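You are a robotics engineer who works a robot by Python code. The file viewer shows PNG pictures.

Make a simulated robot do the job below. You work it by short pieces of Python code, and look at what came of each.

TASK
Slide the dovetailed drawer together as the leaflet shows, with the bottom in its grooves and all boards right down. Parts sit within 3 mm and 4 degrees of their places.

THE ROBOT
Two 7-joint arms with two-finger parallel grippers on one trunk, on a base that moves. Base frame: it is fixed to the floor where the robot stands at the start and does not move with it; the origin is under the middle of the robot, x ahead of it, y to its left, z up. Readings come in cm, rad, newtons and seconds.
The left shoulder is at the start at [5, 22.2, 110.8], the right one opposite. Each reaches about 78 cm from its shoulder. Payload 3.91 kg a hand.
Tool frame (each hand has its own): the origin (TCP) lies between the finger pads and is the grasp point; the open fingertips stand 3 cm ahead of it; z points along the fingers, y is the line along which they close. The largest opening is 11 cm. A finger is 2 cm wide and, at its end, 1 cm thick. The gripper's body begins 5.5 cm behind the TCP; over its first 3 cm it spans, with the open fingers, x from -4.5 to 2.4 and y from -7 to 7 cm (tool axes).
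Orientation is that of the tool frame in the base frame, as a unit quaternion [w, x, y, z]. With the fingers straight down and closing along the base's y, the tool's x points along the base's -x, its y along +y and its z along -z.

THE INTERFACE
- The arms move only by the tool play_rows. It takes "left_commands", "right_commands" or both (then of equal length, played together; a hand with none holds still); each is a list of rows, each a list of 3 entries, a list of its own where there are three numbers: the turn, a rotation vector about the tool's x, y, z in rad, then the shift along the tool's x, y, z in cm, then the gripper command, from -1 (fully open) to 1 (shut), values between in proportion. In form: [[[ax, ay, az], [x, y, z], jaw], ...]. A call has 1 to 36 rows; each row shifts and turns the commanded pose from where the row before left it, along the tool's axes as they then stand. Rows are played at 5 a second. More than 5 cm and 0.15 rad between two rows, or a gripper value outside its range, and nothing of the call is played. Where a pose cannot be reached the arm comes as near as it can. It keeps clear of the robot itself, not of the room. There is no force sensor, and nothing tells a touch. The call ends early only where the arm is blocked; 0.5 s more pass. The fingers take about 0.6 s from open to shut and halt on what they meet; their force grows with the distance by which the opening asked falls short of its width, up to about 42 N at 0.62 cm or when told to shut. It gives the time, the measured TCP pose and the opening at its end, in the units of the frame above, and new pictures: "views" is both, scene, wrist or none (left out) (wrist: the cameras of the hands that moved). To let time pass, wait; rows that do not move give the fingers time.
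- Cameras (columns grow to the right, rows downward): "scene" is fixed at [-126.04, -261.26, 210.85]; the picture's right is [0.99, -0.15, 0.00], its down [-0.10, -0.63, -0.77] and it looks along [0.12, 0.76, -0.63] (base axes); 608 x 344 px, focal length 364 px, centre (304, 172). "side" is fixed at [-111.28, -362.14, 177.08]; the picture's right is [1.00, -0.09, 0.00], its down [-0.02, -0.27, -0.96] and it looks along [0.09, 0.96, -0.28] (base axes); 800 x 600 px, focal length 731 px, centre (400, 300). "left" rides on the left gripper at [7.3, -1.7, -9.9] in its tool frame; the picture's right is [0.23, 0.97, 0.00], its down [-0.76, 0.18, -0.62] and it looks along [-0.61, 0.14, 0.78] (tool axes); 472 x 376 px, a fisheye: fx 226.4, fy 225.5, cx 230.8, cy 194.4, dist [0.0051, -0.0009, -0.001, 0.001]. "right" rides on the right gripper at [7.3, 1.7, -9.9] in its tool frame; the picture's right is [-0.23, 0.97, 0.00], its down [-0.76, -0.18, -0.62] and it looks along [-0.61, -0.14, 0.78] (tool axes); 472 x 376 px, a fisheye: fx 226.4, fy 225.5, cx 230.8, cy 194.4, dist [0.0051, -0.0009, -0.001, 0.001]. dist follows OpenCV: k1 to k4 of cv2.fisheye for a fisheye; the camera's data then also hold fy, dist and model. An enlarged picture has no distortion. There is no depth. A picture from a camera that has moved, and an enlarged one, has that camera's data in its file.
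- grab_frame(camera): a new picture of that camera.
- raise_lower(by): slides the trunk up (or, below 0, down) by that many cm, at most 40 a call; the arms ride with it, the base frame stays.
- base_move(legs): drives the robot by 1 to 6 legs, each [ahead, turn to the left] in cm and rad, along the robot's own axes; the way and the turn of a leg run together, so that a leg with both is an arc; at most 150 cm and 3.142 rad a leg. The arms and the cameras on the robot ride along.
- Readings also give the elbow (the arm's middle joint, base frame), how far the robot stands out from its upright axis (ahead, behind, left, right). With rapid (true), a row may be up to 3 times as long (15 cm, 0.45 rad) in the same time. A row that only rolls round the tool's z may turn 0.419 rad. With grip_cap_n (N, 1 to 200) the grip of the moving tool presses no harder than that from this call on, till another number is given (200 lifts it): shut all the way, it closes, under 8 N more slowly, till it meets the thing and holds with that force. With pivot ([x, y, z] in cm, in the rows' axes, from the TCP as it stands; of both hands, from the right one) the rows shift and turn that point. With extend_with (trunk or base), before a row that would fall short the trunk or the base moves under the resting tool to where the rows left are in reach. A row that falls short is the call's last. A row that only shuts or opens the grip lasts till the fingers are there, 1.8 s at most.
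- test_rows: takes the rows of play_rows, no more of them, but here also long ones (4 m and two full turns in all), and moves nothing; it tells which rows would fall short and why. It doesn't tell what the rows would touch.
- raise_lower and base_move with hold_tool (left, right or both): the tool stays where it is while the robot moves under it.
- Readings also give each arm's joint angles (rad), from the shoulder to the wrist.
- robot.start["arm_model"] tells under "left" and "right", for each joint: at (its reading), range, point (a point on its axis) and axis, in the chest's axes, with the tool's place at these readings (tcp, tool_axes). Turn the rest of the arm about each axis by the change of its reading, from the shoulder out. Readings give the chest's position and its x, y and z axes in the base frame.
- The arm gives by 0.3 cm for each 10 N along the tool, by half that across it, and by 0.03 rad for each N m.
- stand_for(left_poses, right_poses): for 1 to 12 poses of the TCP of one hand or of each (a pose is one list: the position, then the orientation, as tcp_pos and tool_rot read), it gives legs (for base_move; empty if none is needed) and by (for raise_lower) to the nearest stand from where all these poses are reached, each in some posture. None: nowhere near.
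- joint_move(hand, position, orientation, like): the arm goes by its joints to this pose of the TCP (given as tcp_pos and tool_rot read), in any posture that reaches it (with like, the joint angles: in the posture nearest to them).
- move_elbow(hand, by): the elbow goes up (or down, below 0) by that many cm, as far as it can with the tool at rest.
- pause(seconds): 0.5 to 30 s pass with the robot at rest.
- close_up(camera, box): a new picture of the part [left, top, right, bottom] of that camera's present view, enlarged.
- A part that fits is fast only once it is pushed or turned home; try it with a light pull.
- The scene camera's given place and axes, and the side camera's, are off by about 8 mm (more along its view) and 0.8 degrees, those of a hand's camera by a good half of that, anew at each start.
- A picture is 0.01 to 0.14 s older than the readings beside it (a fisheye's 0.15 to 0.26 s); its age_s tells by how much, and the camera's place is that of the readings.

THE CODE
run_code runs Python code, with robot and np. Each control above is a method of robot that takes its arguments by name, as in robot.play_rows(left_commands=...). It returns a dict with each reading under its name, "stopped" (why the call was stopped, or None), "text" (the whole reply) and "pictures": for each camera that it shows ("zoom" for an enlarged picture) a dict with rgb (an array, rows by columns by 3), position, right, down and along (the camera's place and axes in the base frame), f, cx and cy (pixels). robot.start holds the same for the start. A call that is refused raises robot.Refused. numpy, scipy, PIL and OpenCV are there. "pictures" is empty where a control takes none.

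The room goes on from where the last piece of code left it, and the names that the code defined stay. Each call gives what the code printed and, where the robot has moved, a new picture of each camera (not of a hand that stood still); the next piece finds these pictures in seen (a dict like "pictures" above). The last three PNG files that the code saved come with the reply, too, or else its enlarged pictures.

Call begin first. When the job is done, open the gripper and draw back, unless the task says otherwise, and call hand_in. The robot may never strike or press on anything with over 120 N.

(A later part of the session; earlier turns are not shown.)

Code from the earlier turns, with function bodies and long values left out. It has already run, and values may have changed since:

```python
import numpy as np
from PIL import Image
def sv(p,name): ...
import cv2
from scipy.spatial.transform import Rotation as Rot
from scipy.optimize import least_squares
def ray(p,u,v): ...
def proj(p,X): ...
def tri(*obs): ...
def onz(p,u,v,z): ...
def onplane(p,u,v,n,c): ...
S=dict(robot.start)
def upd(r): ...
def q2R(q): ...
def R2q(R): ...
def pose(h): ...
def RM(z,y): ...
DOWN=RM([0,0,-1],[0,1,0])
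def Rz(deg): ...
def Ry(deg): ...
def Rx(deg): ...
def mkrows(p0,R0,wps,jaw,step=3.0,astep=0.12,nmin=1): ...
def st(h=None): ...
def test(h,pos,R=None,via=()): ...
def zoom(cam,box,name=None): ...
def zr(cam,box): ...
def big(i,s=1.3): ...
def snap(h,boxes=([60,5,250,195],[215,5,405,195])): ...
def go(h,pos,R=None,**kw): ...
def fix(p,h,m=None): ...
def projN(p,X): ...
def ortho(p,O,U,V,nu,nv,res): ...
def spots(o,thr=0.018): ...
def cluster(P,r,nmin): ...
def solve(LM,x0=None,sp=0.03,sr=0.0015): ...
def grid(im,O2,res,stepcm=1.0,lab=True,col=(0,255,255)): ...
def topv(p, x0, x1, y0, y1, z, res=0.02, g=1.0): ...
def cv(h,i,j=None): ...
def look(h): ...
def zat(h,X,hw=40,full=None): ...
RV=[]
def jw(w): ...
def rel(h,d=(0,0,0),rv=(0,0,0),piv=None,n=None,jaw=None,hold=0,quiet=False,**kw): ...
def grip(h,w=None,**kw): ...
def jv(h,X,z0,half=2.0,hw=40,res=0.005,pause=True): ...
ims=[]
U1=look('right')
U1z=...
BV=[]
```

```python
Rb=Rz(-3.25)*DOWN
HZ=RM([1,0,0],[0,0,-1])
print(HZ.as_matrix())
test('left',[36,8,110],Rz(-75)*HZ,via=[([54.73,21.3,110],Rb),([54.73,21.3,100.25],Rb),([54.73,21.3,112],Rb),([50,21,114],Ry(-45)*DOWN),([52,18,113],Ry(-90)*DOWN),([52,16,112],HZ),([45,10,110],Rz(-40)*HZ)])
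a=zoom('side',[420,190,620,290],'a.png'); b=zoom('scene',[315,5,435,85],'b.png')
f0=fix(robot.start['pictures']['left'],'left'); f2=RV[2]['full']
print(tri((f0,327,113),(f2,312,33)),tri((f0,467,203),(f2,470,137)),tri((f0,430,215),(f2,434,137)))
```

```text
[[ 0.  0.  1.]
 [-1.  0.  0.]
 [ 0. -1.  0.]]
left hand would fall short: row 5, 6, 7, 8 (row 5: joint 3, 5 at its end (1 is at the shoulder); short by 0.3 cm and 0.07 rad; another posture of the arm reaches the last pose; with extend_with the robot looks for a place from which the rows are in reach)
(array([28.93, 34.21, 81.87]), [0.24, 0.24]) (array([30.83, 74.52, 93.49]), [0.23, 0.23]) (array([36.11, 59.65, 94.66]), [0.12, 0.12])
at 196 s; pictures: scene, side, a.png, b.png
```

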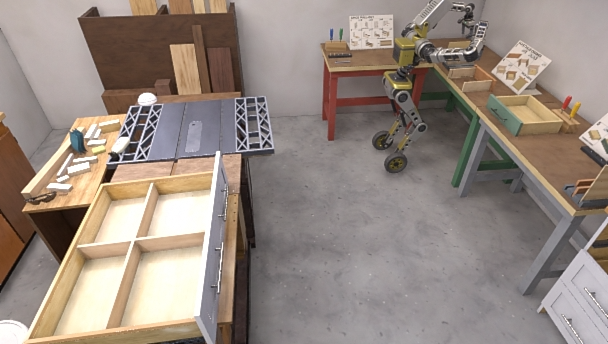

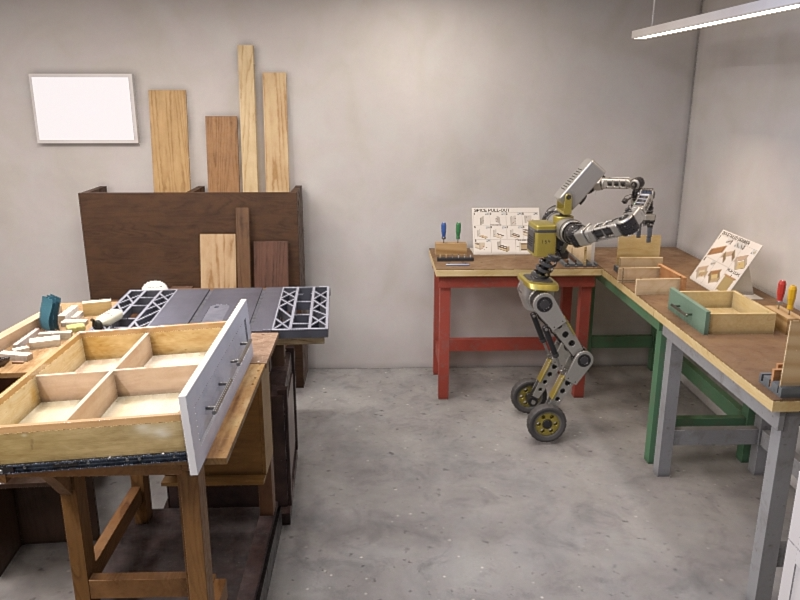

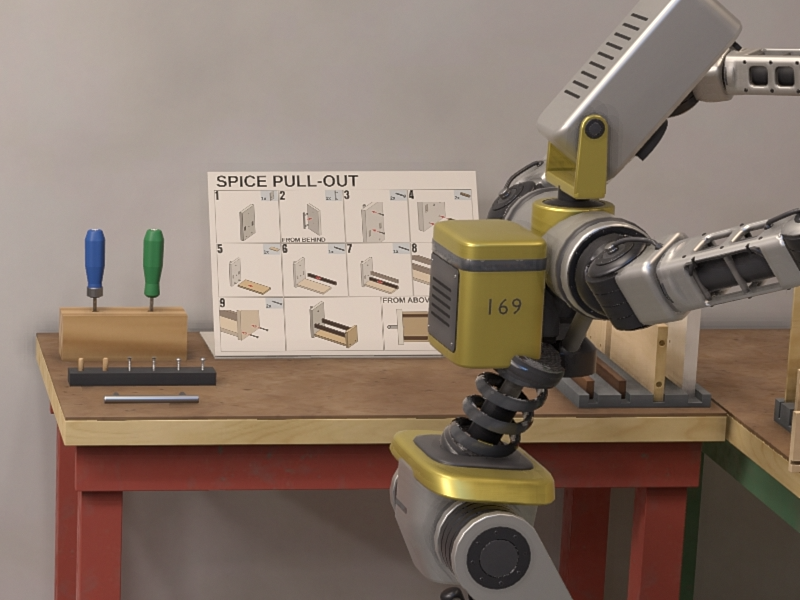

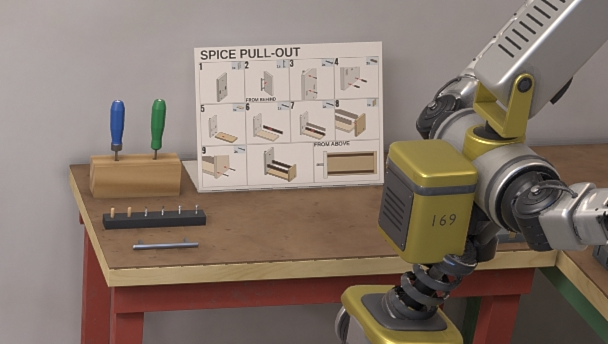

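```python
AM=robot.start['arm_model']
def fk(h,q):
    m=AM[h];R=np.eye(3);t=np.zeros(3);pts=[];axs=[]
    for i in range(7):
        a=np.array(m['axis'][i]);a=a/np.linalg.norm(a);p=np.array(m['point'][i])
        pts.append(R@p+t);axs.append(R@a)
        Ri=Rot.from_rotvec(a*(q[i]-m['at'][i])).as_matrix()
        t=R@(p-Ri@p)+t;R=R@Ri
    A=np.array(m['tool_axes']).T;U,_,Vt=np.linalg.svd(A)
    return R@np.array(m['tcp'])+t,Rot.from_matrix(R@U@Vt),np.array(pts)
print(fk('left',S['left_joint angles'])[0]+S['chest position'],S['left_tcp_pos'])
def ik(h,p,R,base=(0,0,0,110.83),q0=None,w=0.02,qn=None):
    Rb_=Rz(base[2]);pl=Rb_.inv().apply(np.array(p,float)-[base[0],base[1],base[3]]);Rl=Rb_.inv()*R
    rg=np.array(AM[h]['range']);mid=rg.mean(1);half=(rg[:,1]-rg[:,0])/2
    q0=np.clip(np.array(S[h+'_joint angles'] if q0 is None else q0),rg[:,0]+1e-3,rg[:,1]-1e-3)
    def f(q):
        P,Rr,_=fk(h,q)
        return np.r_[P-pl,20*(Rr.inv()*Rl).as_rotvec(),w*(((q-mid)/half)**3 if qn is None else (q-qn))]
    s=least_squares(f,q0,bounds=(rg[:,0],rg[:,1]));q=s.x
    el=Rb_.apply(fk(h,q)[2][3])+[base[0],base[1],base[3]]
    return q,float(np.linalg.norm(s.fun[:6])),float(np.minimum(q-rg[:,0],rg[:,1]-q).min()),el
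for base in [(0,-52,60,110.83),(-8,-50,50,110.83),(-8,-50,50,104),(-15,-48,35,106)]:
    print(base);q=[0.3,0.8,-1.2,1.8,0,0,0]
    for x in (14,23,32):
        q,e,mg,el=ik('left',[x,-15.7,83.5],HZ,base,q,w=0.3);print('  L',q.round(2),round(e,2),round(mg,2),el.round(0))
    for p,R in [([36,-12,100],Rz(30)*DOWN),([36,-24,100],Rz(30)*DOWN),([57,-20,92],Rz(90)*DOWN),([36,-16,92],Rz(90)*DOWN)]:
        q,e,mg,el=ik('right',p,R,base,[1.9,0.5,-1.7,1.4,-1.3,1.6,-2],w=0.3);print('  R',p,q.round(2),round(e,2),round(mg,2),el.round(0))
```

```text
[ 49.9127  12.102  113.1356] [49.83, 11.99, 113.04]
(0, -52, 60, 110.83)
  L [ 0.49  0.94 -1.29  1.94  0.79  0.33  1.55] 0.0 0.57 [-32. -17.  94.]
  L [ 0.58  0.65 -1.28  1.77  0.93  0.19  1.4 ] 0.0 0.74 [-24. -16.  90.]
  L [ 0.69  0.37 -1.3   1.51  0.99  0.15  1.35] 0.0 0.77 [-15. -16.  89.]
  R [36, -12, 100] [ 1.88  0.38 -1.8   1.27 -1.26  1.55 -1.77] 0.0 0.46 [ 43. -40. 119.]
  R [36, -24, 100] [ 1.96  0.76 -1.79  1.85 -1.29  1.55 -1.56] 0.0 0.46 [ 49. -50. 119.]
  R [57, -20, 92] [ 1.7   0.81 -1.79  1.33 -1.57  1.43 -3.  ] 4.4 0.0 [ 50. -50. 113.]
  R [36, -16, 92] [ 1.69  0.54 -1.74  1.53 -1.46  1.47 -2.69] 0.0 0.31 [ 47. -43. 114.]
(-8, -50, 50, 110.83)
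  L [ 0.19  0.77 -0.93  1.96  1.03  0.15  1.15] 0.0 0.55 [-33. -15.  89.]
  L [ 0.32  0.47 -0.91  1.73  1.03  0.01  1.08] 0.0 0.78 [-25. -17.  85.]
  L [ 0.42  0.15 -0.81  1.41  1.66 -0.12  0.31] 0.0 0.55 [-16. -20.  84.]
  R [36, -12, 100] [ 1.81  0.19 -1.77  0.89 -1.29  1.6  -2.11] 0.0 0.4 [ 34. -41. 117.]
  R [36, -24, 100] [ 1.92  0.64 -1.8   1.57 -1.29  1.55 -1.89] 0.0 0.45 [ 40. -53. 119.]
  R [57, -20, 92] [ 1.76  0.59 -1.98  1.15 -1.57  1.22 -3.  ] 9.1 0.0 [ 40. -51. 115.]
  R [36, -16, 92] [ 1.58  0.39 -1.59  1.22 -1.56  1.56 -3.  ] 0.19 0.0 [ 38. -45. 111.]
(-8, -50, 50, 104)
  L [ 0.03  0.65 -0.58  2.16  0.96 -0.2   1.18] 0.0 0.35 [-33. -19.  80.]
  L [ 0.25  0.39 -0.69  1.93  0.76 -0.29  1.3 ] 0.0 0.59 [-24. -19.  77.]
  L [ 0.5   0.2  -0.83  1.61  0.62 -0.23  1.46] 0.0 0.6 [-15. -17.  79.]
  R [36, -12, 100] [ 1.93  0.12 -1.79  0.74 -1.2   1.72 -2.18] 0.01 0.29 [ 32. -40. 114.]
  R [36, -24, 100] [ 2.08  0.59 -1.83  1.48 -1.16  1.65 -1.95] 0.0 0.36 [ 38. -53. 116.]
  R [57, -20, 92] [ 1.83  0.61 -1.86  1.15 -1.57  1.38 -3.  ] 9.68 0.0 [ 40. -51. 110.]
  R [36, -16, 92] [ 1.65  0.38 -1.46  1.2  -1.56  1.72 -3.  ] 0.34 0.0 [ 37. -45. 106.]
(-15, -48, 35, 106)
  L [-0.18  0.46 -0.36  2.15  0.67 -0.23  1.27] 0.0 0.36 [-33. -18.  79.]
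  L [ 0.11  0.3  -0.49  1.9   0.5  -0.27  1.41] 0.0 0.62 [-24. -18.  78.]
  L [ 0.38  0.16 -0.6   1.56  0.4  -0.21  1.53] 0.0 0.57 [-16. -17.  79.]
  R [36, -12, 100] [ 1.8  -0.29 -1.56  0.14 -1.5   1.67 -2.61] 3.15 0.11 [ 18. -39. 112.]
  R [36, -24, 100] [ 1.92  0.23 -1.79  0.97 -1.22  1.66 -2.34] 0.01 0.35 [ 27. -51. 116.]
  R [57, -20, 92] [ 1.81  0.27 -2.07  0.95 -1.57  1.04 -3.  ] 14.88 0.0 [ 29. -52. 112.]
  R [36, -16, 92] [ 1.7   0.14 -1.64  1.05 -1.57  1.49 -3.  ] 5.95 0.0 [ 27. -48. 110.]
at 196 s; pictures: none, as the robot has not moved
```

```python
go('right',[30,-36,112],Rz(-20)*DOWN)
go('left',[54.73,21.3,110],Rb,jaw=jw(3.0))
upd(robot.move_elbow(hand='left',by=-8)); st('left')
pre=[([54.73,21.3,100.25],Rb),([54.73,21.3,112],Rb)]
for via in ([([50,18,112],Rx(-45)*DOWN),([44,8,110],Rx(-90)*DOWN)],
            [([52,16,112],Rz(-60)*Ry(-45)*Rz(60)*DOWN)],
            [([52,20,112],Ry(-50)*DOWN),([48,12,110],Rz(-30)*Ry(-80)*Rz(45)*DOWN)],[]):
    test('left',[38.4,6,106],Rz(-60)*HZ,via=pre+via)
upd(robot.pause(seconds=0.5)); f=look('left')
Image.fromarray(topv(f,44,66,17,26,102.25,0.025)).save('a.png')
```

```text
right [ 29.78 -36.   111.85] z [-0.001 -0.004 -1.   ] y [ 0.341  0.94  -0.004] w 11.0 q [ 2.74  1.36 -2.12  2.01 -1.09  2.02 -2.1 ] elb [9.22, -50.9, 117.84]
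left [ 54.75  21.15 110.11] z [-0.006 -0.002 -1.   ] y [ 0.056  0.998 -0.002] w 3.01 q [ 2.13  0.44 -2.01  1.02 -1.05  1.69 -2.7 ] elb [29.0, 33.34, 124.83]
left [ 54.71  21.12 110.12] z [-0.002  0.002 -1.   ] y [0.058 0.998 0.002] w 3.01 q [ 1.78  0.47 -1.28  1.03 -1.61  2.   -2.62] elb [31.96, 34.11, 117.5]
every row is in reach
every row is in reach
every row is in reach
every row is in reach
at 201 s; pictures: scene, right, left, side, a.png
```

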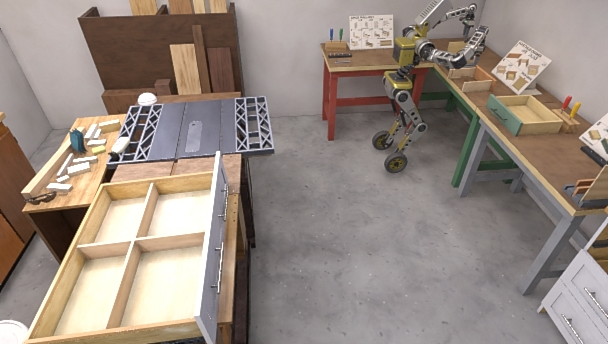

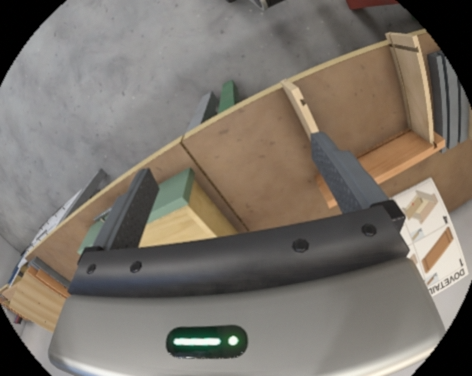

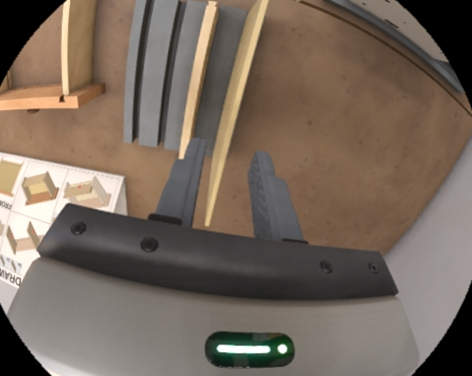

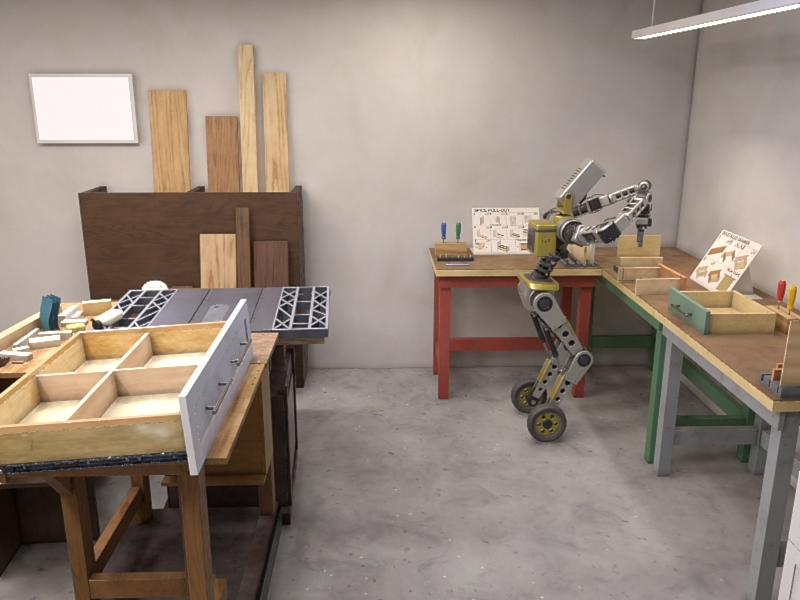

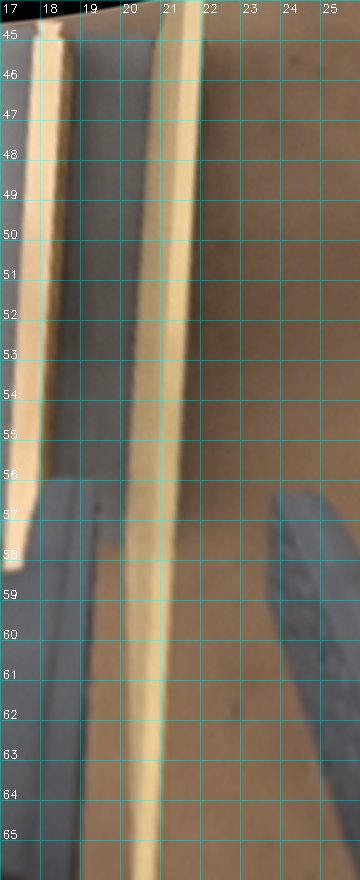

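```python
go('left',[54.73,21.27,100.25],Rb,step=1.5,via=[([54.73,21.27,107],Rb)])
grip('left',0.9,grip_cap_n=42); grip('left')
upd(robot.pause(seconds=0.5)); st('left'); PG=pose('left')
s0=zoom('side',[600,205,700,285])
rel('left',[0,0,3.0],n=6)
rel('left',[0,0,8.5],n=5)
upd(robot.pause(seconds=0.5)); st('left')
s1=zoom('side',[600,205,700,285])
Image.fromarray(np.hstack([s0['rgb'],s1['rgb']])).save('a.png')
```

```text
left [ 54.66  21.43 100.14] z [-0.004  0.002 -1.   ] y [0.058 0.998 0.002] w 3.01 q [ 1.66  0.57 -1.44  1.21 -1.57  1.77 -2.55] elb [31.03, 36.6, 113.53]
left [ 54.66  21.43 100.16] z [-0.006 -0.006 -1.   ] y [ 0.058  0.998 -0.006] w 0.99 q [ 1.66  0.57 -1.43  1.21 -1.56  1.77 -2.56] elb [30.82, 36.66, 113.7]
left [ 54.66  21.45 100.17] z [-0.004 -0.002 -1.   ] y [ 0.056  0.998 -0.002] w 0.45 q [ 1.66  0.57 -1.43  1.21 -1.56  1.77 -2.56] elb [30.82, 36.66, 113.7]
left [ 54.66  21.45 100.17] z [-0.004 -0.002 -1.   ] y [ 0.056  0.998 -0.002] w 0.45 q [ 1.66  0.57 -1.43  1.21 -1.56  1.77 -2.56] elb [30.82, 36.66, 113.7]
left [ 54.78  21.34 103.25] z [-0.004 -0.008 -1.   ] y [ 0.058  0.998 -0.008] w 0.45 q [ 1.7   0.55 -1.42  1.17 -1.54  1.82 -2.57] elb [30.84, 36.08, 114.82]
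left [ 54.9   21.32 111.79] z [-0.006 -0.006 -1.   ] y [ 0.056  0.998 -0.006] w 0.45 q [ 1.93  0.46 -1.53  0.97 -1.4   1.92 -2.66] elb [30.86, 33.85, 120.81]
left [ 54.9   21.35 111.76] z [-0.006 -0.008 -1.   ] y [ 0.056  0.998 -0.008] w 0.45 q [ 1.93  0.46 -1.53  0.97 -1.4   1.92 -2.65] elb [30.41, 33.66, 120.76]
at 209 s; pictures: scene, left, side, a.png
```

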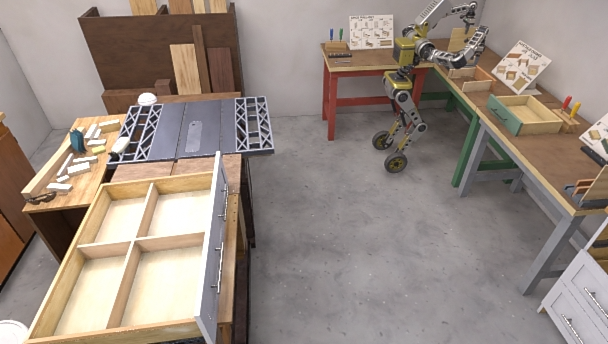

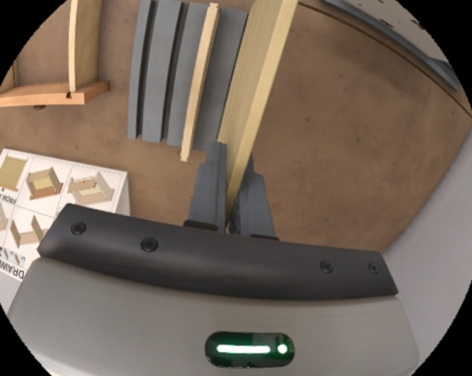

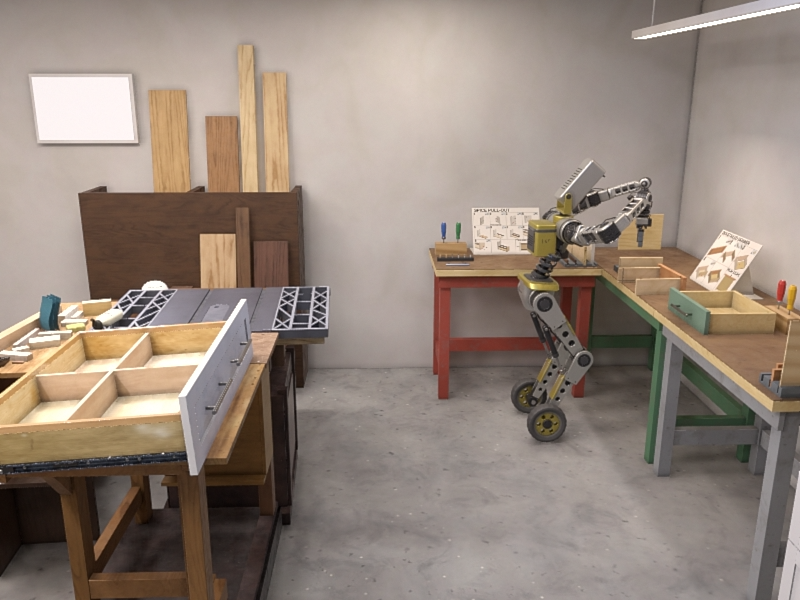

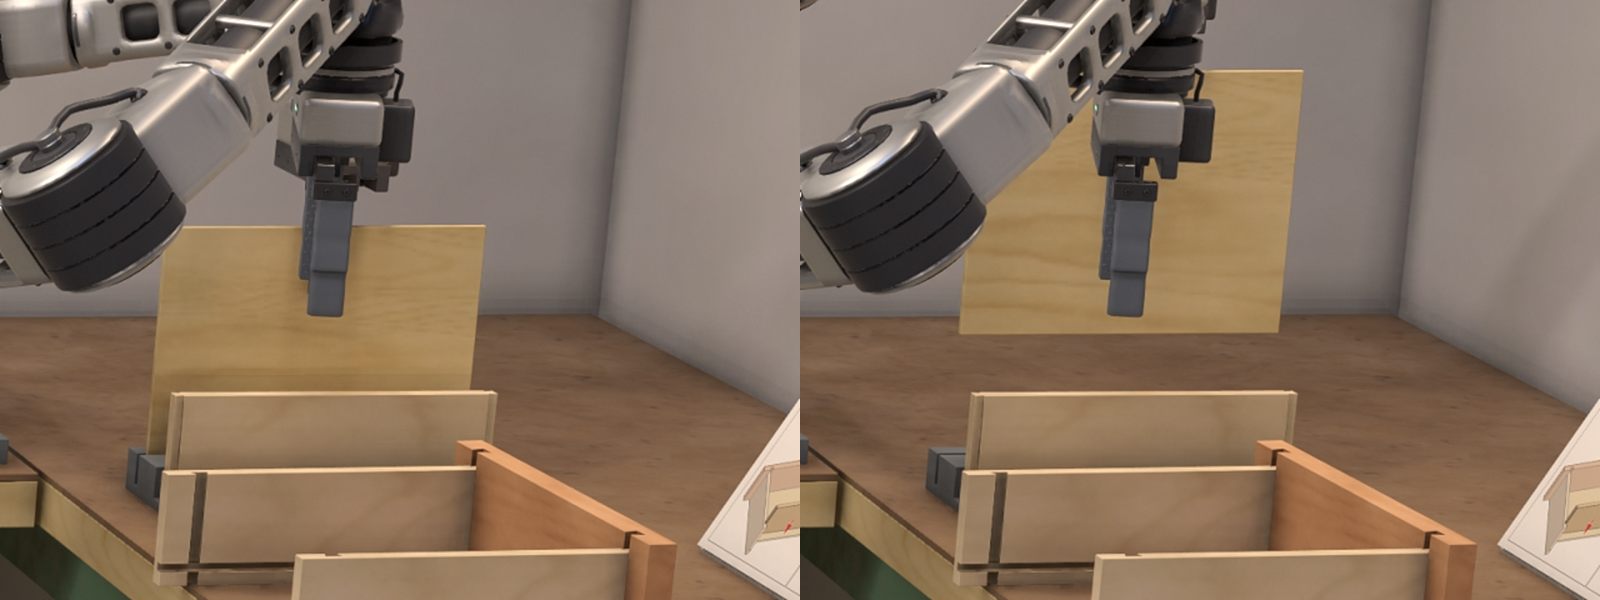

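```python
via=[([50,18,113],Rx(-45)*DOWN),([44,8,111],Rx(-85)*DOWN)]
t=test('left',[38.4,6,108],Rz(-60)*HZ,via=via)
if 'every row' in t['text']:
    go('left',via[0][0],via[0][1],step=2,astep=0.09)
    go('left',via[1][0],via[1][1],step=2,astep=0.09)
    r=go('left',[38.4,6,108],Rz(-60)*HZ,step=2,astep=0.09); print(r['text'])
```

```text
every row is in reach
left [ 49.78  17.95 112.88] z [ 0.009 -0.704 -0.71 ] y [ 0.004  0.71  -0.704] w 0.45 q [ 1.7   0.83 -1.23  1.36 -0.93  1.54 -2.47] elb [26.24, 43.02, 114.45]
left [ 43.89   8.03 111.07] z [-0.    -0.996 -0.088] y [-0.006  0.088 -0.996] w 0.45 q [ 1.22  0.95 -1.03  1.81 -0.53  0.86 -2.67] elb [22.98, 45.46, 104.88]
left [ 38.42   6.1  108.  ] z [ 0.493 -0.87   0.002] y [-0.001 -0.003 -1.   ] w 0.45 q [ 1.69  1.18 -1.86  2.42 -0.79 -0.25 -2.45] elb [18.26, 48.83, 112.52]
time_s: 214.8
left_tcp_pos: [38.42, 6.1, 108.0]
left_tool_rot: [-0.18, 0.181, -0.683, 0.685]
left_width: 0.45
left_joint angles: [1.686, 1.175, -1.864, 2.423, -0.791, -0.251, -2.447]
left_elbow: [18.26, 48.83, 112.52]
right_tcp_pos: [30.02, -36.14, 112.02]
right_tool_rot: [-0.001, 0.173, 0.985, -0.002]
right_width: 11.0
right_joint angles: [2.73, 1.374, -2.124, 2.025, -1.108, 2.005, -2.101]
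right_elbow: [9.41, -51.05, 118.2]
left joints allow a turn about the tool's z of: [1.047, -6.283]
trunk travel left (down, up): [-35.0, 13.2]
robot x, y, heading: [0.28, -0.03, -0.001]
stands out: [40.8, 29.3, 55.0, 57.6]
chest position: [0.03, 0.02, 111.67]
chest axes: [[1.0, 0.0, 0.0], [0.0, 1.0, 0.0], [0.0, 0.0, 1.0]]
at 215 s; pictures: scene, left, side
```

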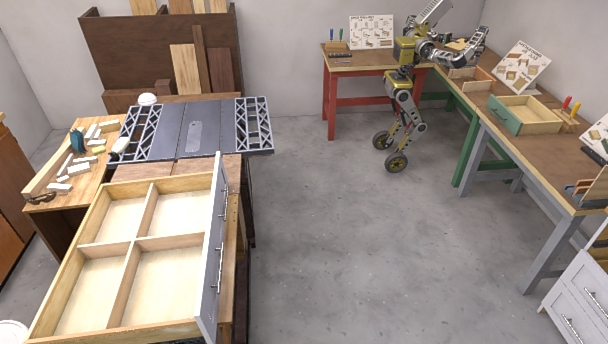

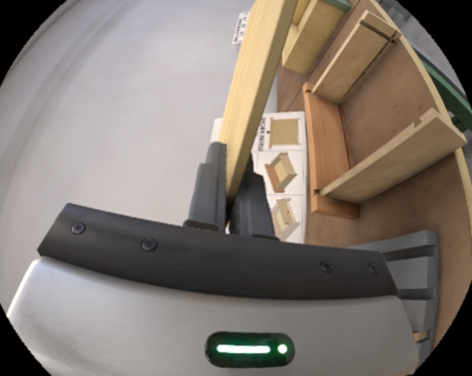

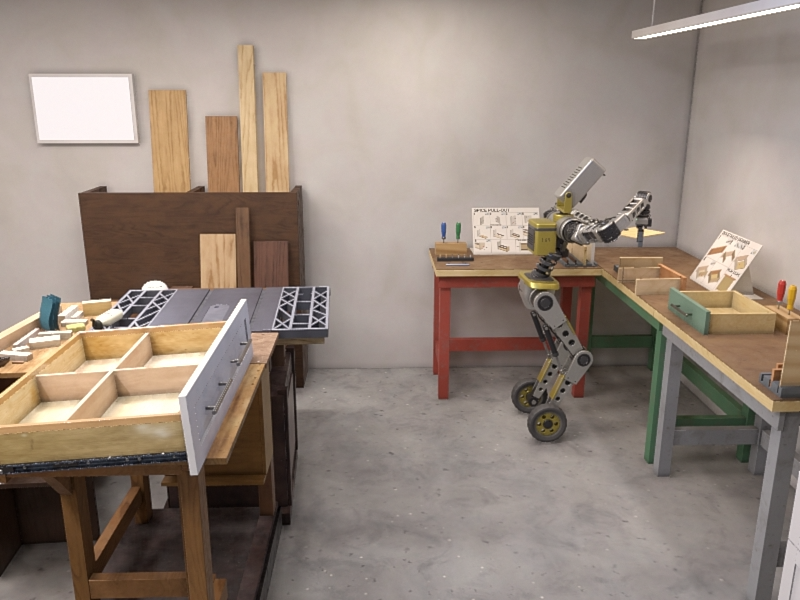

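```python
r=upd(robot.base_move(legs=[[-10,1.571],[0,0.14]])); print(r['stopped'],S['robot x, y, heading'],S['stands out'])
x,y,th=S['robot x, y, heading']
print('dir to goal',np.arctan2(y+52,x-0))
```

```text
None [-6.45, -6.5, 1.699] [40.9, 29.3, 54.9, 57.6]
dir to goal 1.7116162930326881
at 220 s; pictures: scene, right, left, side
```

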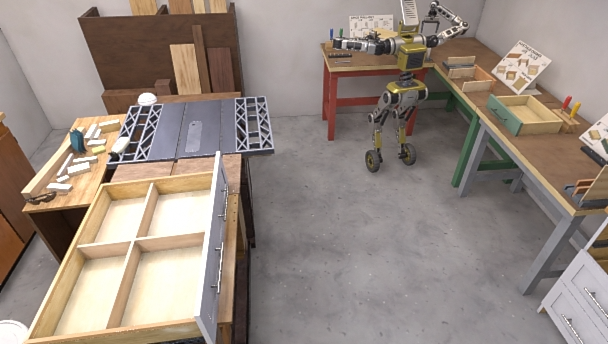

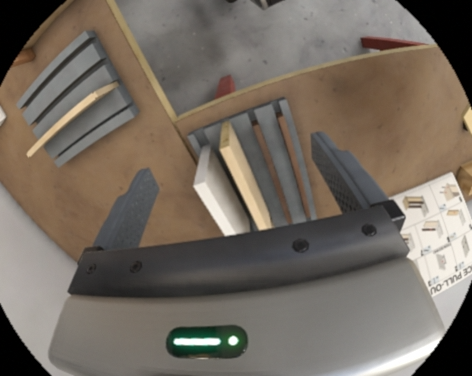

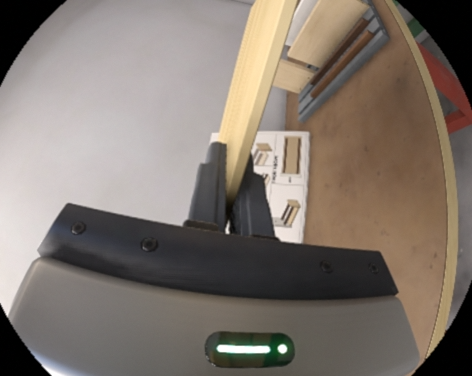

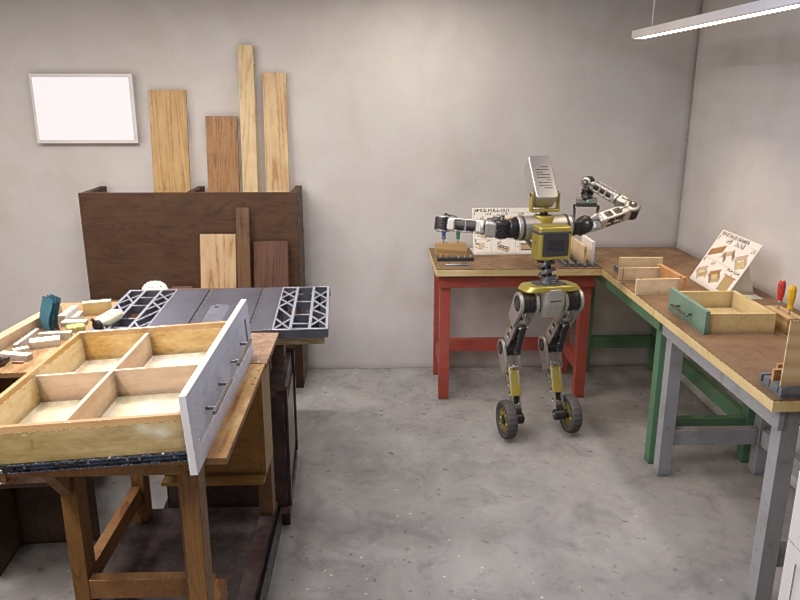

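```python
r=upd(robot.base_move(legs=[[-46,0],[0,1.047-1.699]])); print(r['stopped'],S['robot x, y, heading'],S['stands out'],S['chest position'])
upd(robot.pause(seconds=1)); st()
test('left',[13.5,-15.7,84],HZ,via=[([13.5,-15.7,100],HZ)])
test('left',[31.5,-15.7,83.5],HZ,via=[([13.5,-15.7,100],HZ),([13.5,-15.7,83.5],HZ)])
```

```text
None [0.01, -51.55, 1.052] [40.9, 29.3, 54.9, 57.6] [-0.47, -51.89, 111.64]
left [ 13.33 -15.45 107.97] z [1.    0.004 0.   ] y [ 0.  0. -1.] w 0.45 q [ 1.71  1.17 -1.89  2.43 -0.76 -0.27 -2.47] elb [-33.66, -11.82, 113.01]
right [ 45.71 -43.71 112.09] z [-0.001 -0.003 -1.   ] y [-0.646  0.763 -0.001] w 11.0 q [ 2.72  1.37 -2.12  2.02 -1.11  2.   -2.1 ] elb [48.45, -69.36, 117.95]
every row is in reach
every row is in reach
at 225 s; pictures: scene, right, left, side
```

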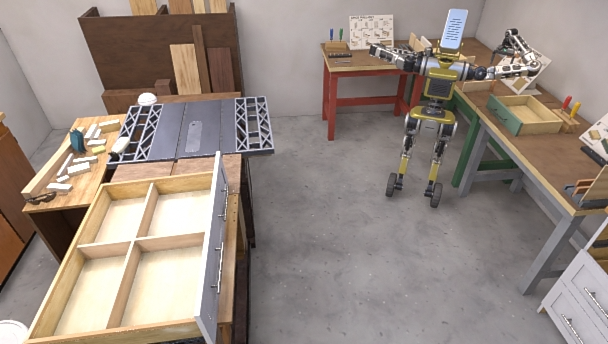

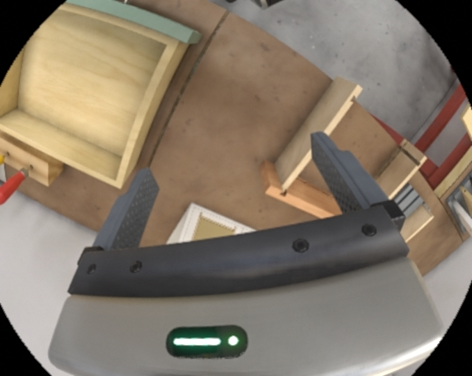

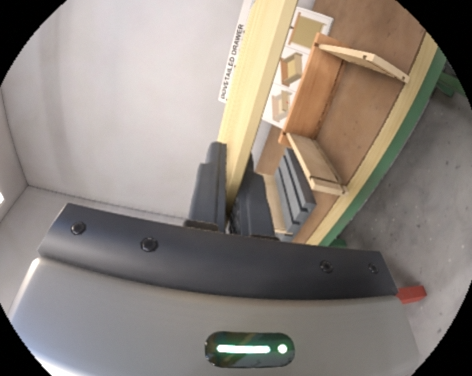

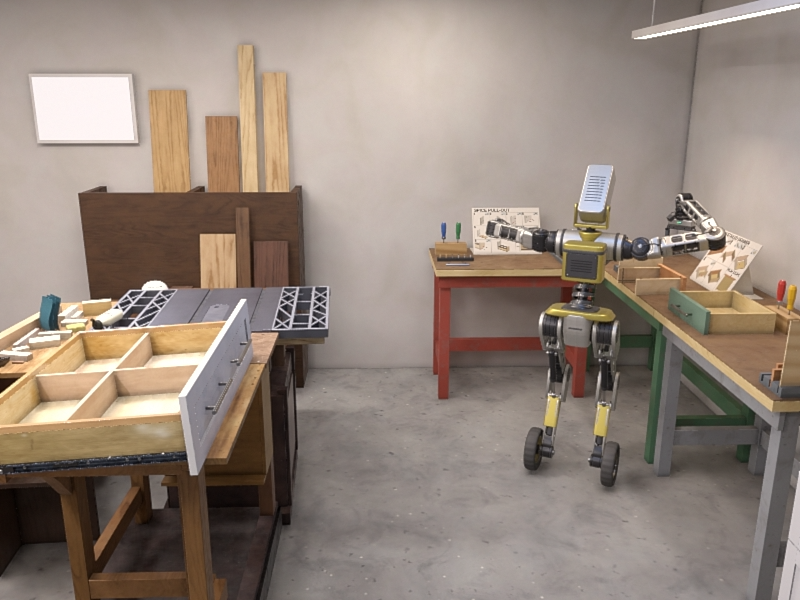

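```python
HY=Rz(-0.5)*HZ
go('left',[13.5,-15.6,83.5],HY,step=2)
test('right',[31,-17.5,98],DOWN,via=[([40,-28,106],Rz(20)*DOWN)])
go('right',[31,-17.5,98],DOWN,via=[([40,-28,106],Rz(20)*DOWN)],step=2.5)
upd(robot.pause(seconds=1)); st()
fr=look('right'); fl=look('left')
Image.fromarray(topv(fr,24,58,-33,1,83.7,0.03)).save('a.png')
z1=zat('left',[33.8,-27.3,83.5],40,fl); z2=zat('left',[33.8,-4,83.5],40,fl)
Image.fromarray(np.hstack([z1['rgb'],z2['rgb']])).save('b.png')
```

```text
left [ 13.37 -15.76  83.59] z [ 1.    -0.003 -0.001] y [-0.001 -0.001 -1.   ] w 0.45 q [ 1.02  0.92 -1.94  1.94 -1.84 -0.61 -1.94] elb [-28.84, -11.27, 99.91]
every row is in reach
right [ 31.02 -17.49  97.82] z [-0.002  0.004 -1.   ] y [-0.002  1.     0.004] w 11.0 q [ 2.13  0.42 -2.13  1.65 -1.06  1.26 -1.09] elb [42.36, -42.52, 125.05]
left [ 13.36 -15.74  83.57] z [ 1.    -0.008 -0.002] y [-0.002 -0.002 -1.   ] w 0.45 q [ 1.03  0.92 -1.95  1.94 -1.84 -0.61 -1.93] elb [-28.84, -11.27, 99.91]
right [ 31.   -17.51  97.82] z [-0.004 -0.002 -1.   ] y [-0.     1.    -0.002] w 11.0 q [ 2.13  0.42 -2.13  1.65 -1.06  1.26 -1.09] elb [42.36, -42.52, 125.05]
at 233 s; pictures: scene, right, left, side, a.png, b.png
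```

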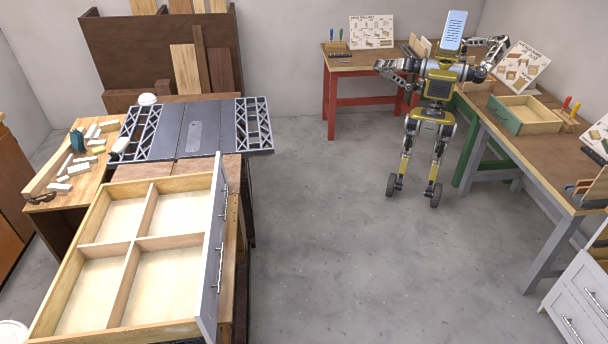

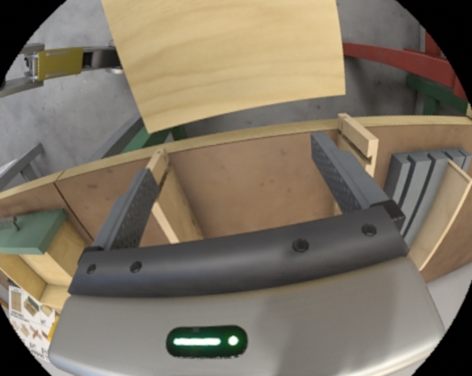

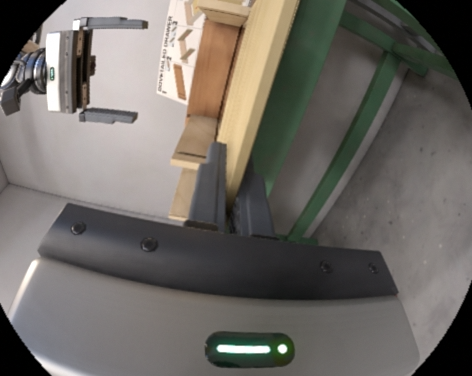

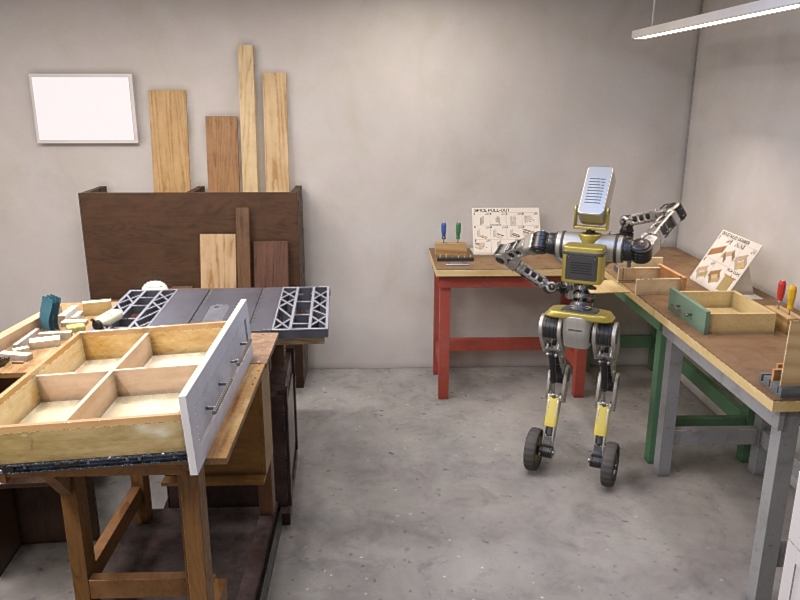

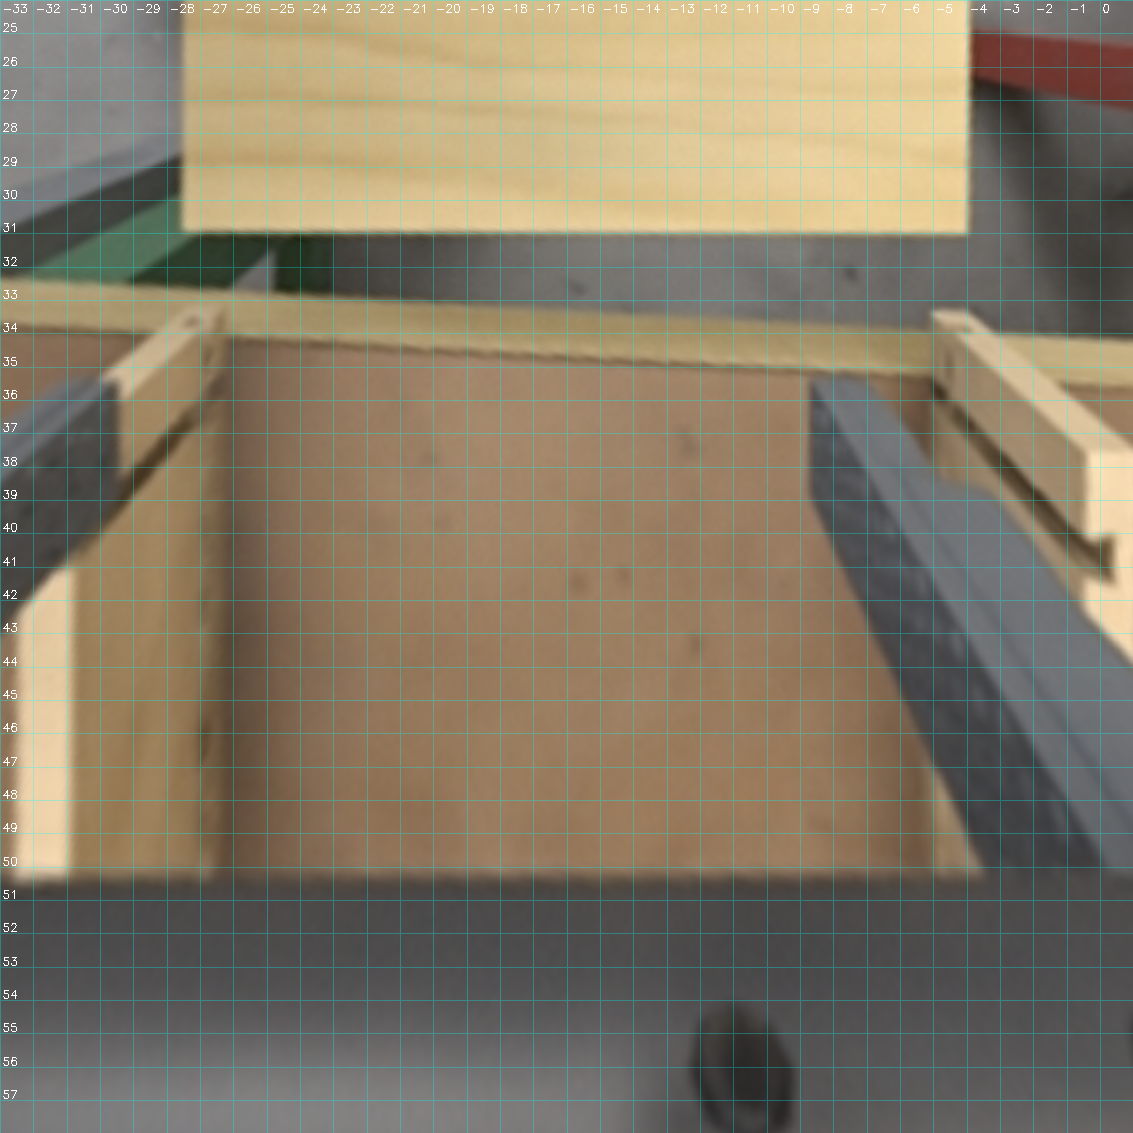

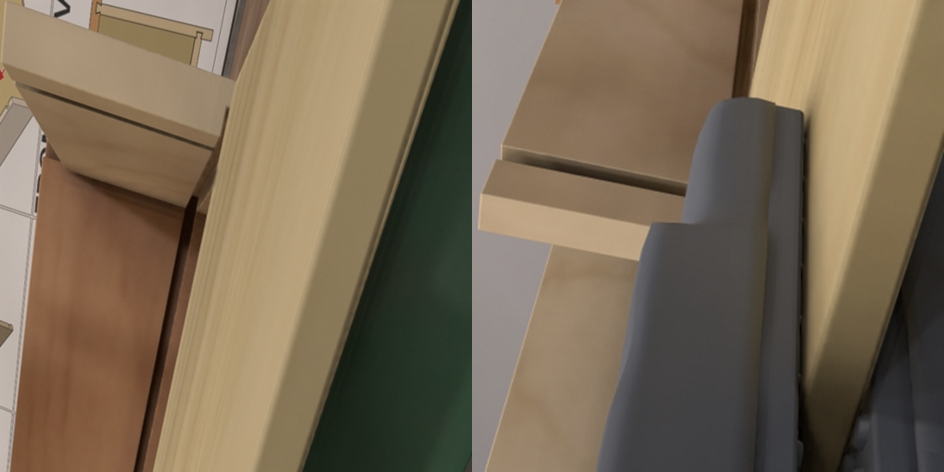

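```python
def elev(p,x,y0,y1,z0,z1,res=0.006,g=0.5):
    im,ok=ortho(p,[x,y0,z1],[0,1,0],[0,0,-1],int((y1-y0)/res),int((z1-z0)/res),res)
    return grid(im,(y0,-z1),res,g)
def corners(x=33.0):
    upd(robot.pause(seconds=0.5)); f=look('right'); print('cam',f['position'].round(2))
    return zat('right',[x,-27.3,83.6],39,f),zat('right',[x,-4.1,83.6],39,f)
def big(z,s=1.6): return cv2.resize(z['rgb'],None,fx=s,fy=s,interpolation=cv2.INTER_CUBIC)
rel('left',[1.5,0,0],n=3)
go('right',[38,-17.5,95],DOWN,jaw=jw(0.3))
A1,B1=corners()
Rp=Ry(-30)*DOWN
test('right',[29,-17.5,90],Rp,via=[([30,-17.5,97],Rp)])
go('right',[29,-17.5,90],Rp,via=[([30,-17.5,97],Rp)],step=2)
A2,B2=corners()
Image.fromarray(np.vstack([np.hstack([big(A1),big(B1)]),np.hstack([big(A2),big(B2)])])).save('a.png')
```

```text
left [ 15.02 -15.63  83.45] z [ 1.    -0.01  -0.002] y [-0.002  0.    -1.   ] w 0.45 q [ 1.02  0.87 -1.92  1.92 -1.81 -0.59 -1.95] elb [-27.4, -10.71, 99.44]
right [ 37.81 -17.47  95.03] z [ 0.004  0.002 -1.   ] y [-0.002  1.     0.002] w 0.22 q [ 2.07  0.51 -2.2   1.56 -1.12  1.24 -1.26] elb [44.49, -44.23, 122.58]
cam [ 30.7  -15.81 105.32]
every row is in reach
right [ 29.04 -17.61  90.17] z [ 0.499 -0.001 -0.867] y [-0.003  1.    -0.003] w 0.22 q [ 2.06  0.05 -2.28  1.72 -1.44  1.31 -0.62] elb [34.85, -35.12, 123.84]
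cam [ 17.66 -15.62  95.51]
at 238 s; pictures: scene, right, left, side, a.png
```

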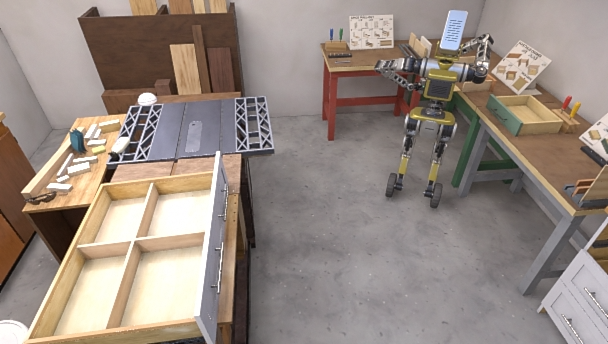

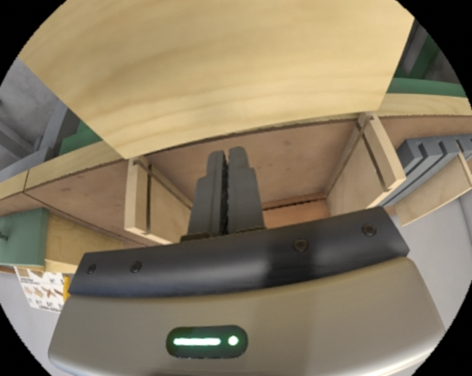

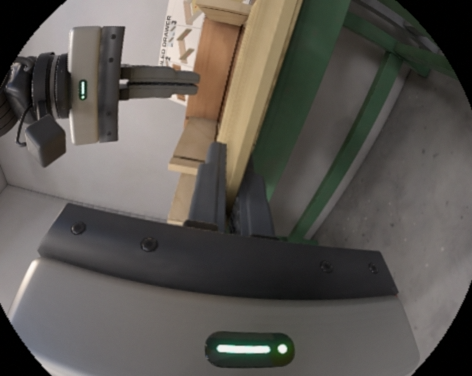

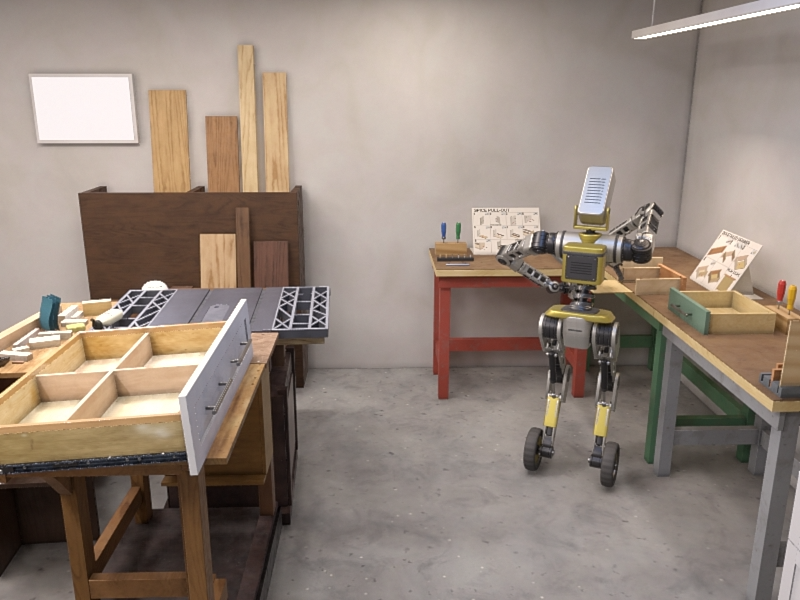

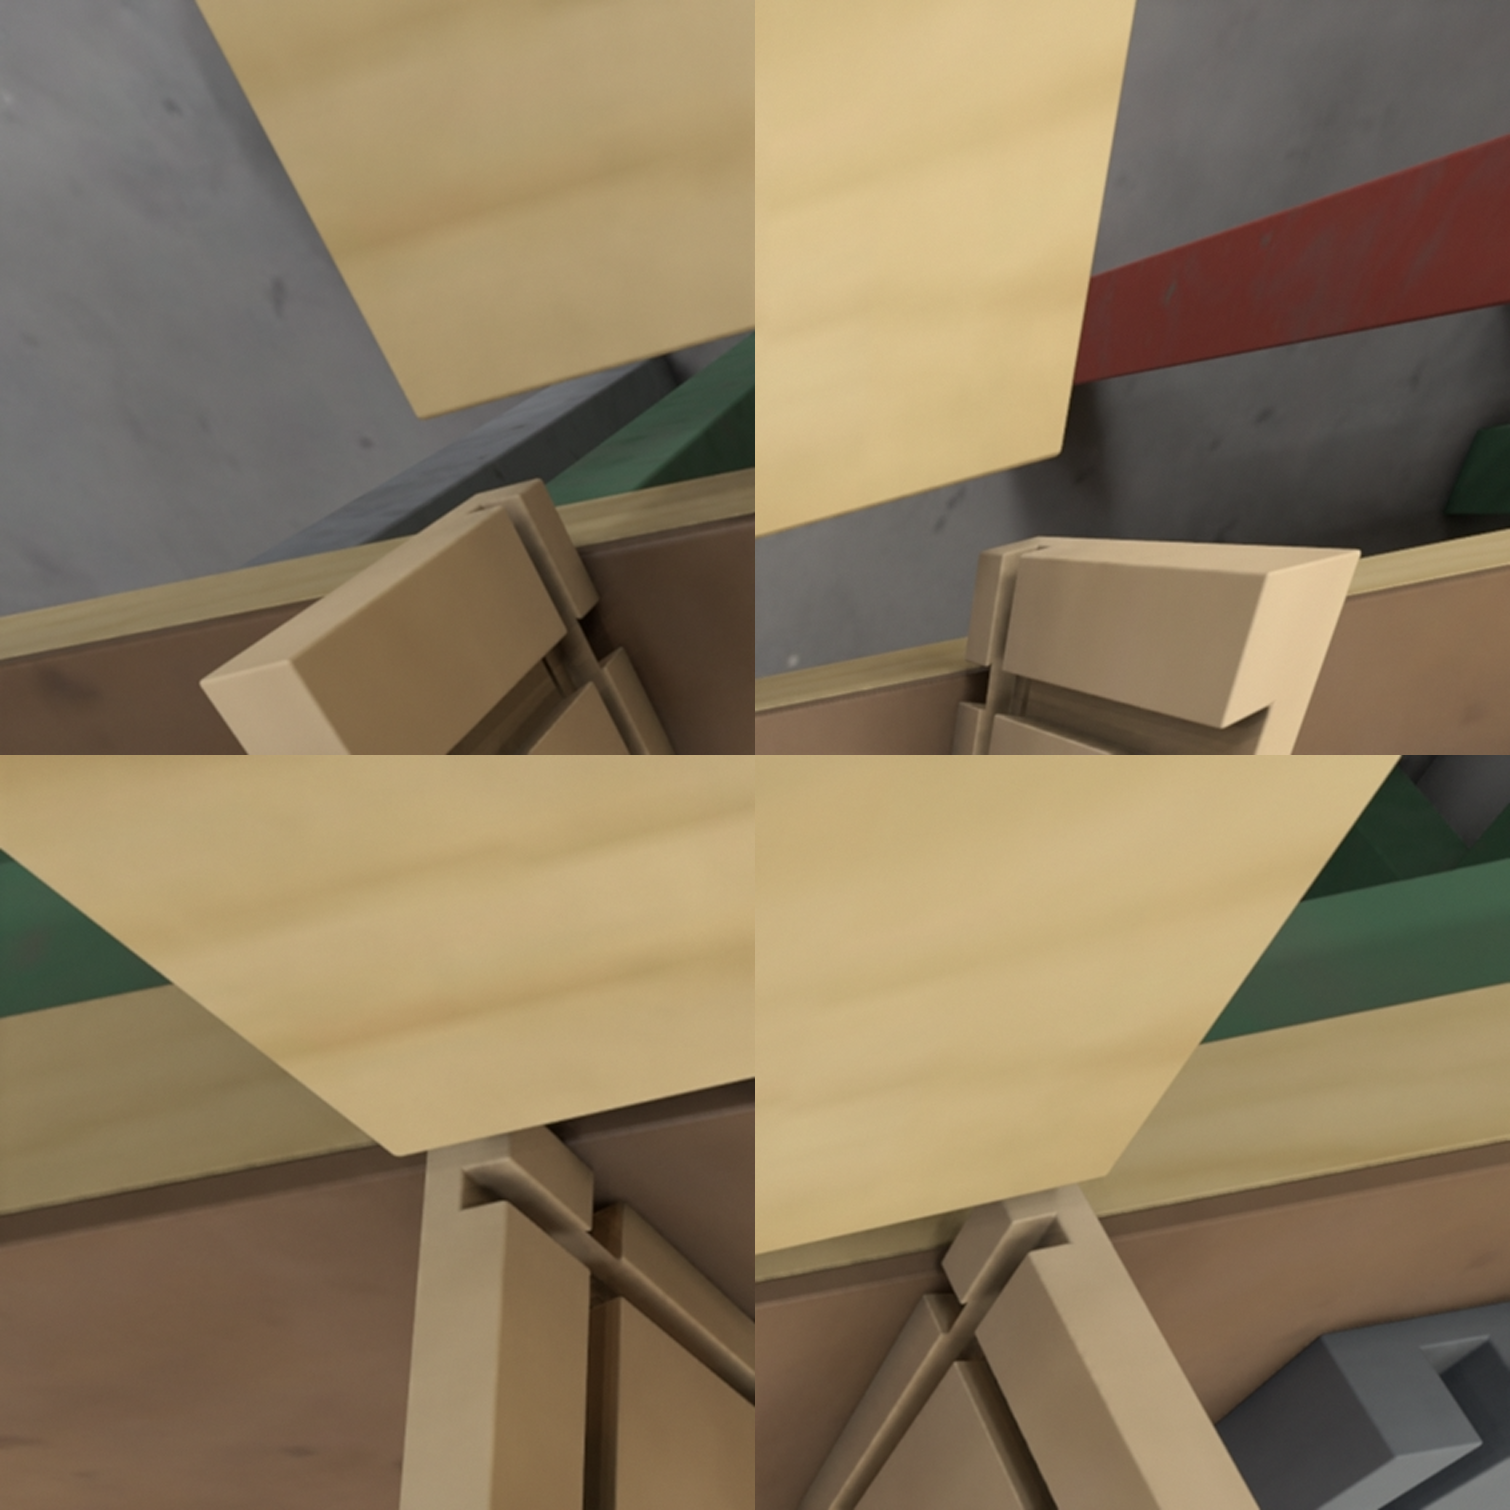

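```python
def c(U,V): return ((U%755)/1.6,(V%755)/1.6)
for nm,a,b,p,q in [('A panel',(419,418),(397,1157),A1,A2),('A in-top',(501,506),(505,1201),A1,A2),('A deep-top',(468,514),(461,1210),A1,A2),('B panel',(1060,453),(1108,1173),B1,B2),('B in-top',(1021,557),(1030,1253),B1,B2),('B deep-top',(1051,547),(1070,1243),B1,B2),('B in-low',(1003,553),(1015,1220),B1,B2)]:
    print(nm,tri((p,*c(*a)),(q,*c(*b))))
Image.fromarray(np.hstack([elev(A2,33.75,-29.5,-25.5,81.5,85.5),elev(B2,33.95,-6,-2,81.5,85.5)])).save('a.png')
```

```text
A panel (array([ 32.63, -27.43,  83.75]), [0.04, 0.04])
A in-top (array([ 34.01, -26.91,  83.72]), [0.06, 0.06])
A deep-top (array([ 33.99, -27.49,  83.71]), [0.03, 0.03])
B panel (array([32.64, -3.7 , 83.71]), [0.16, 0.16])
B in-top (array([34.12, -4.13, 83.75]), [0.16, 0.16])
B deep-top (array([34.08, -3.57, 83.75]), [0.18, 0.18])
B in-low (array([34.08, -4.14, 83.09]), [0.17, 0.17])
at 238 s; pictures: a.png
```

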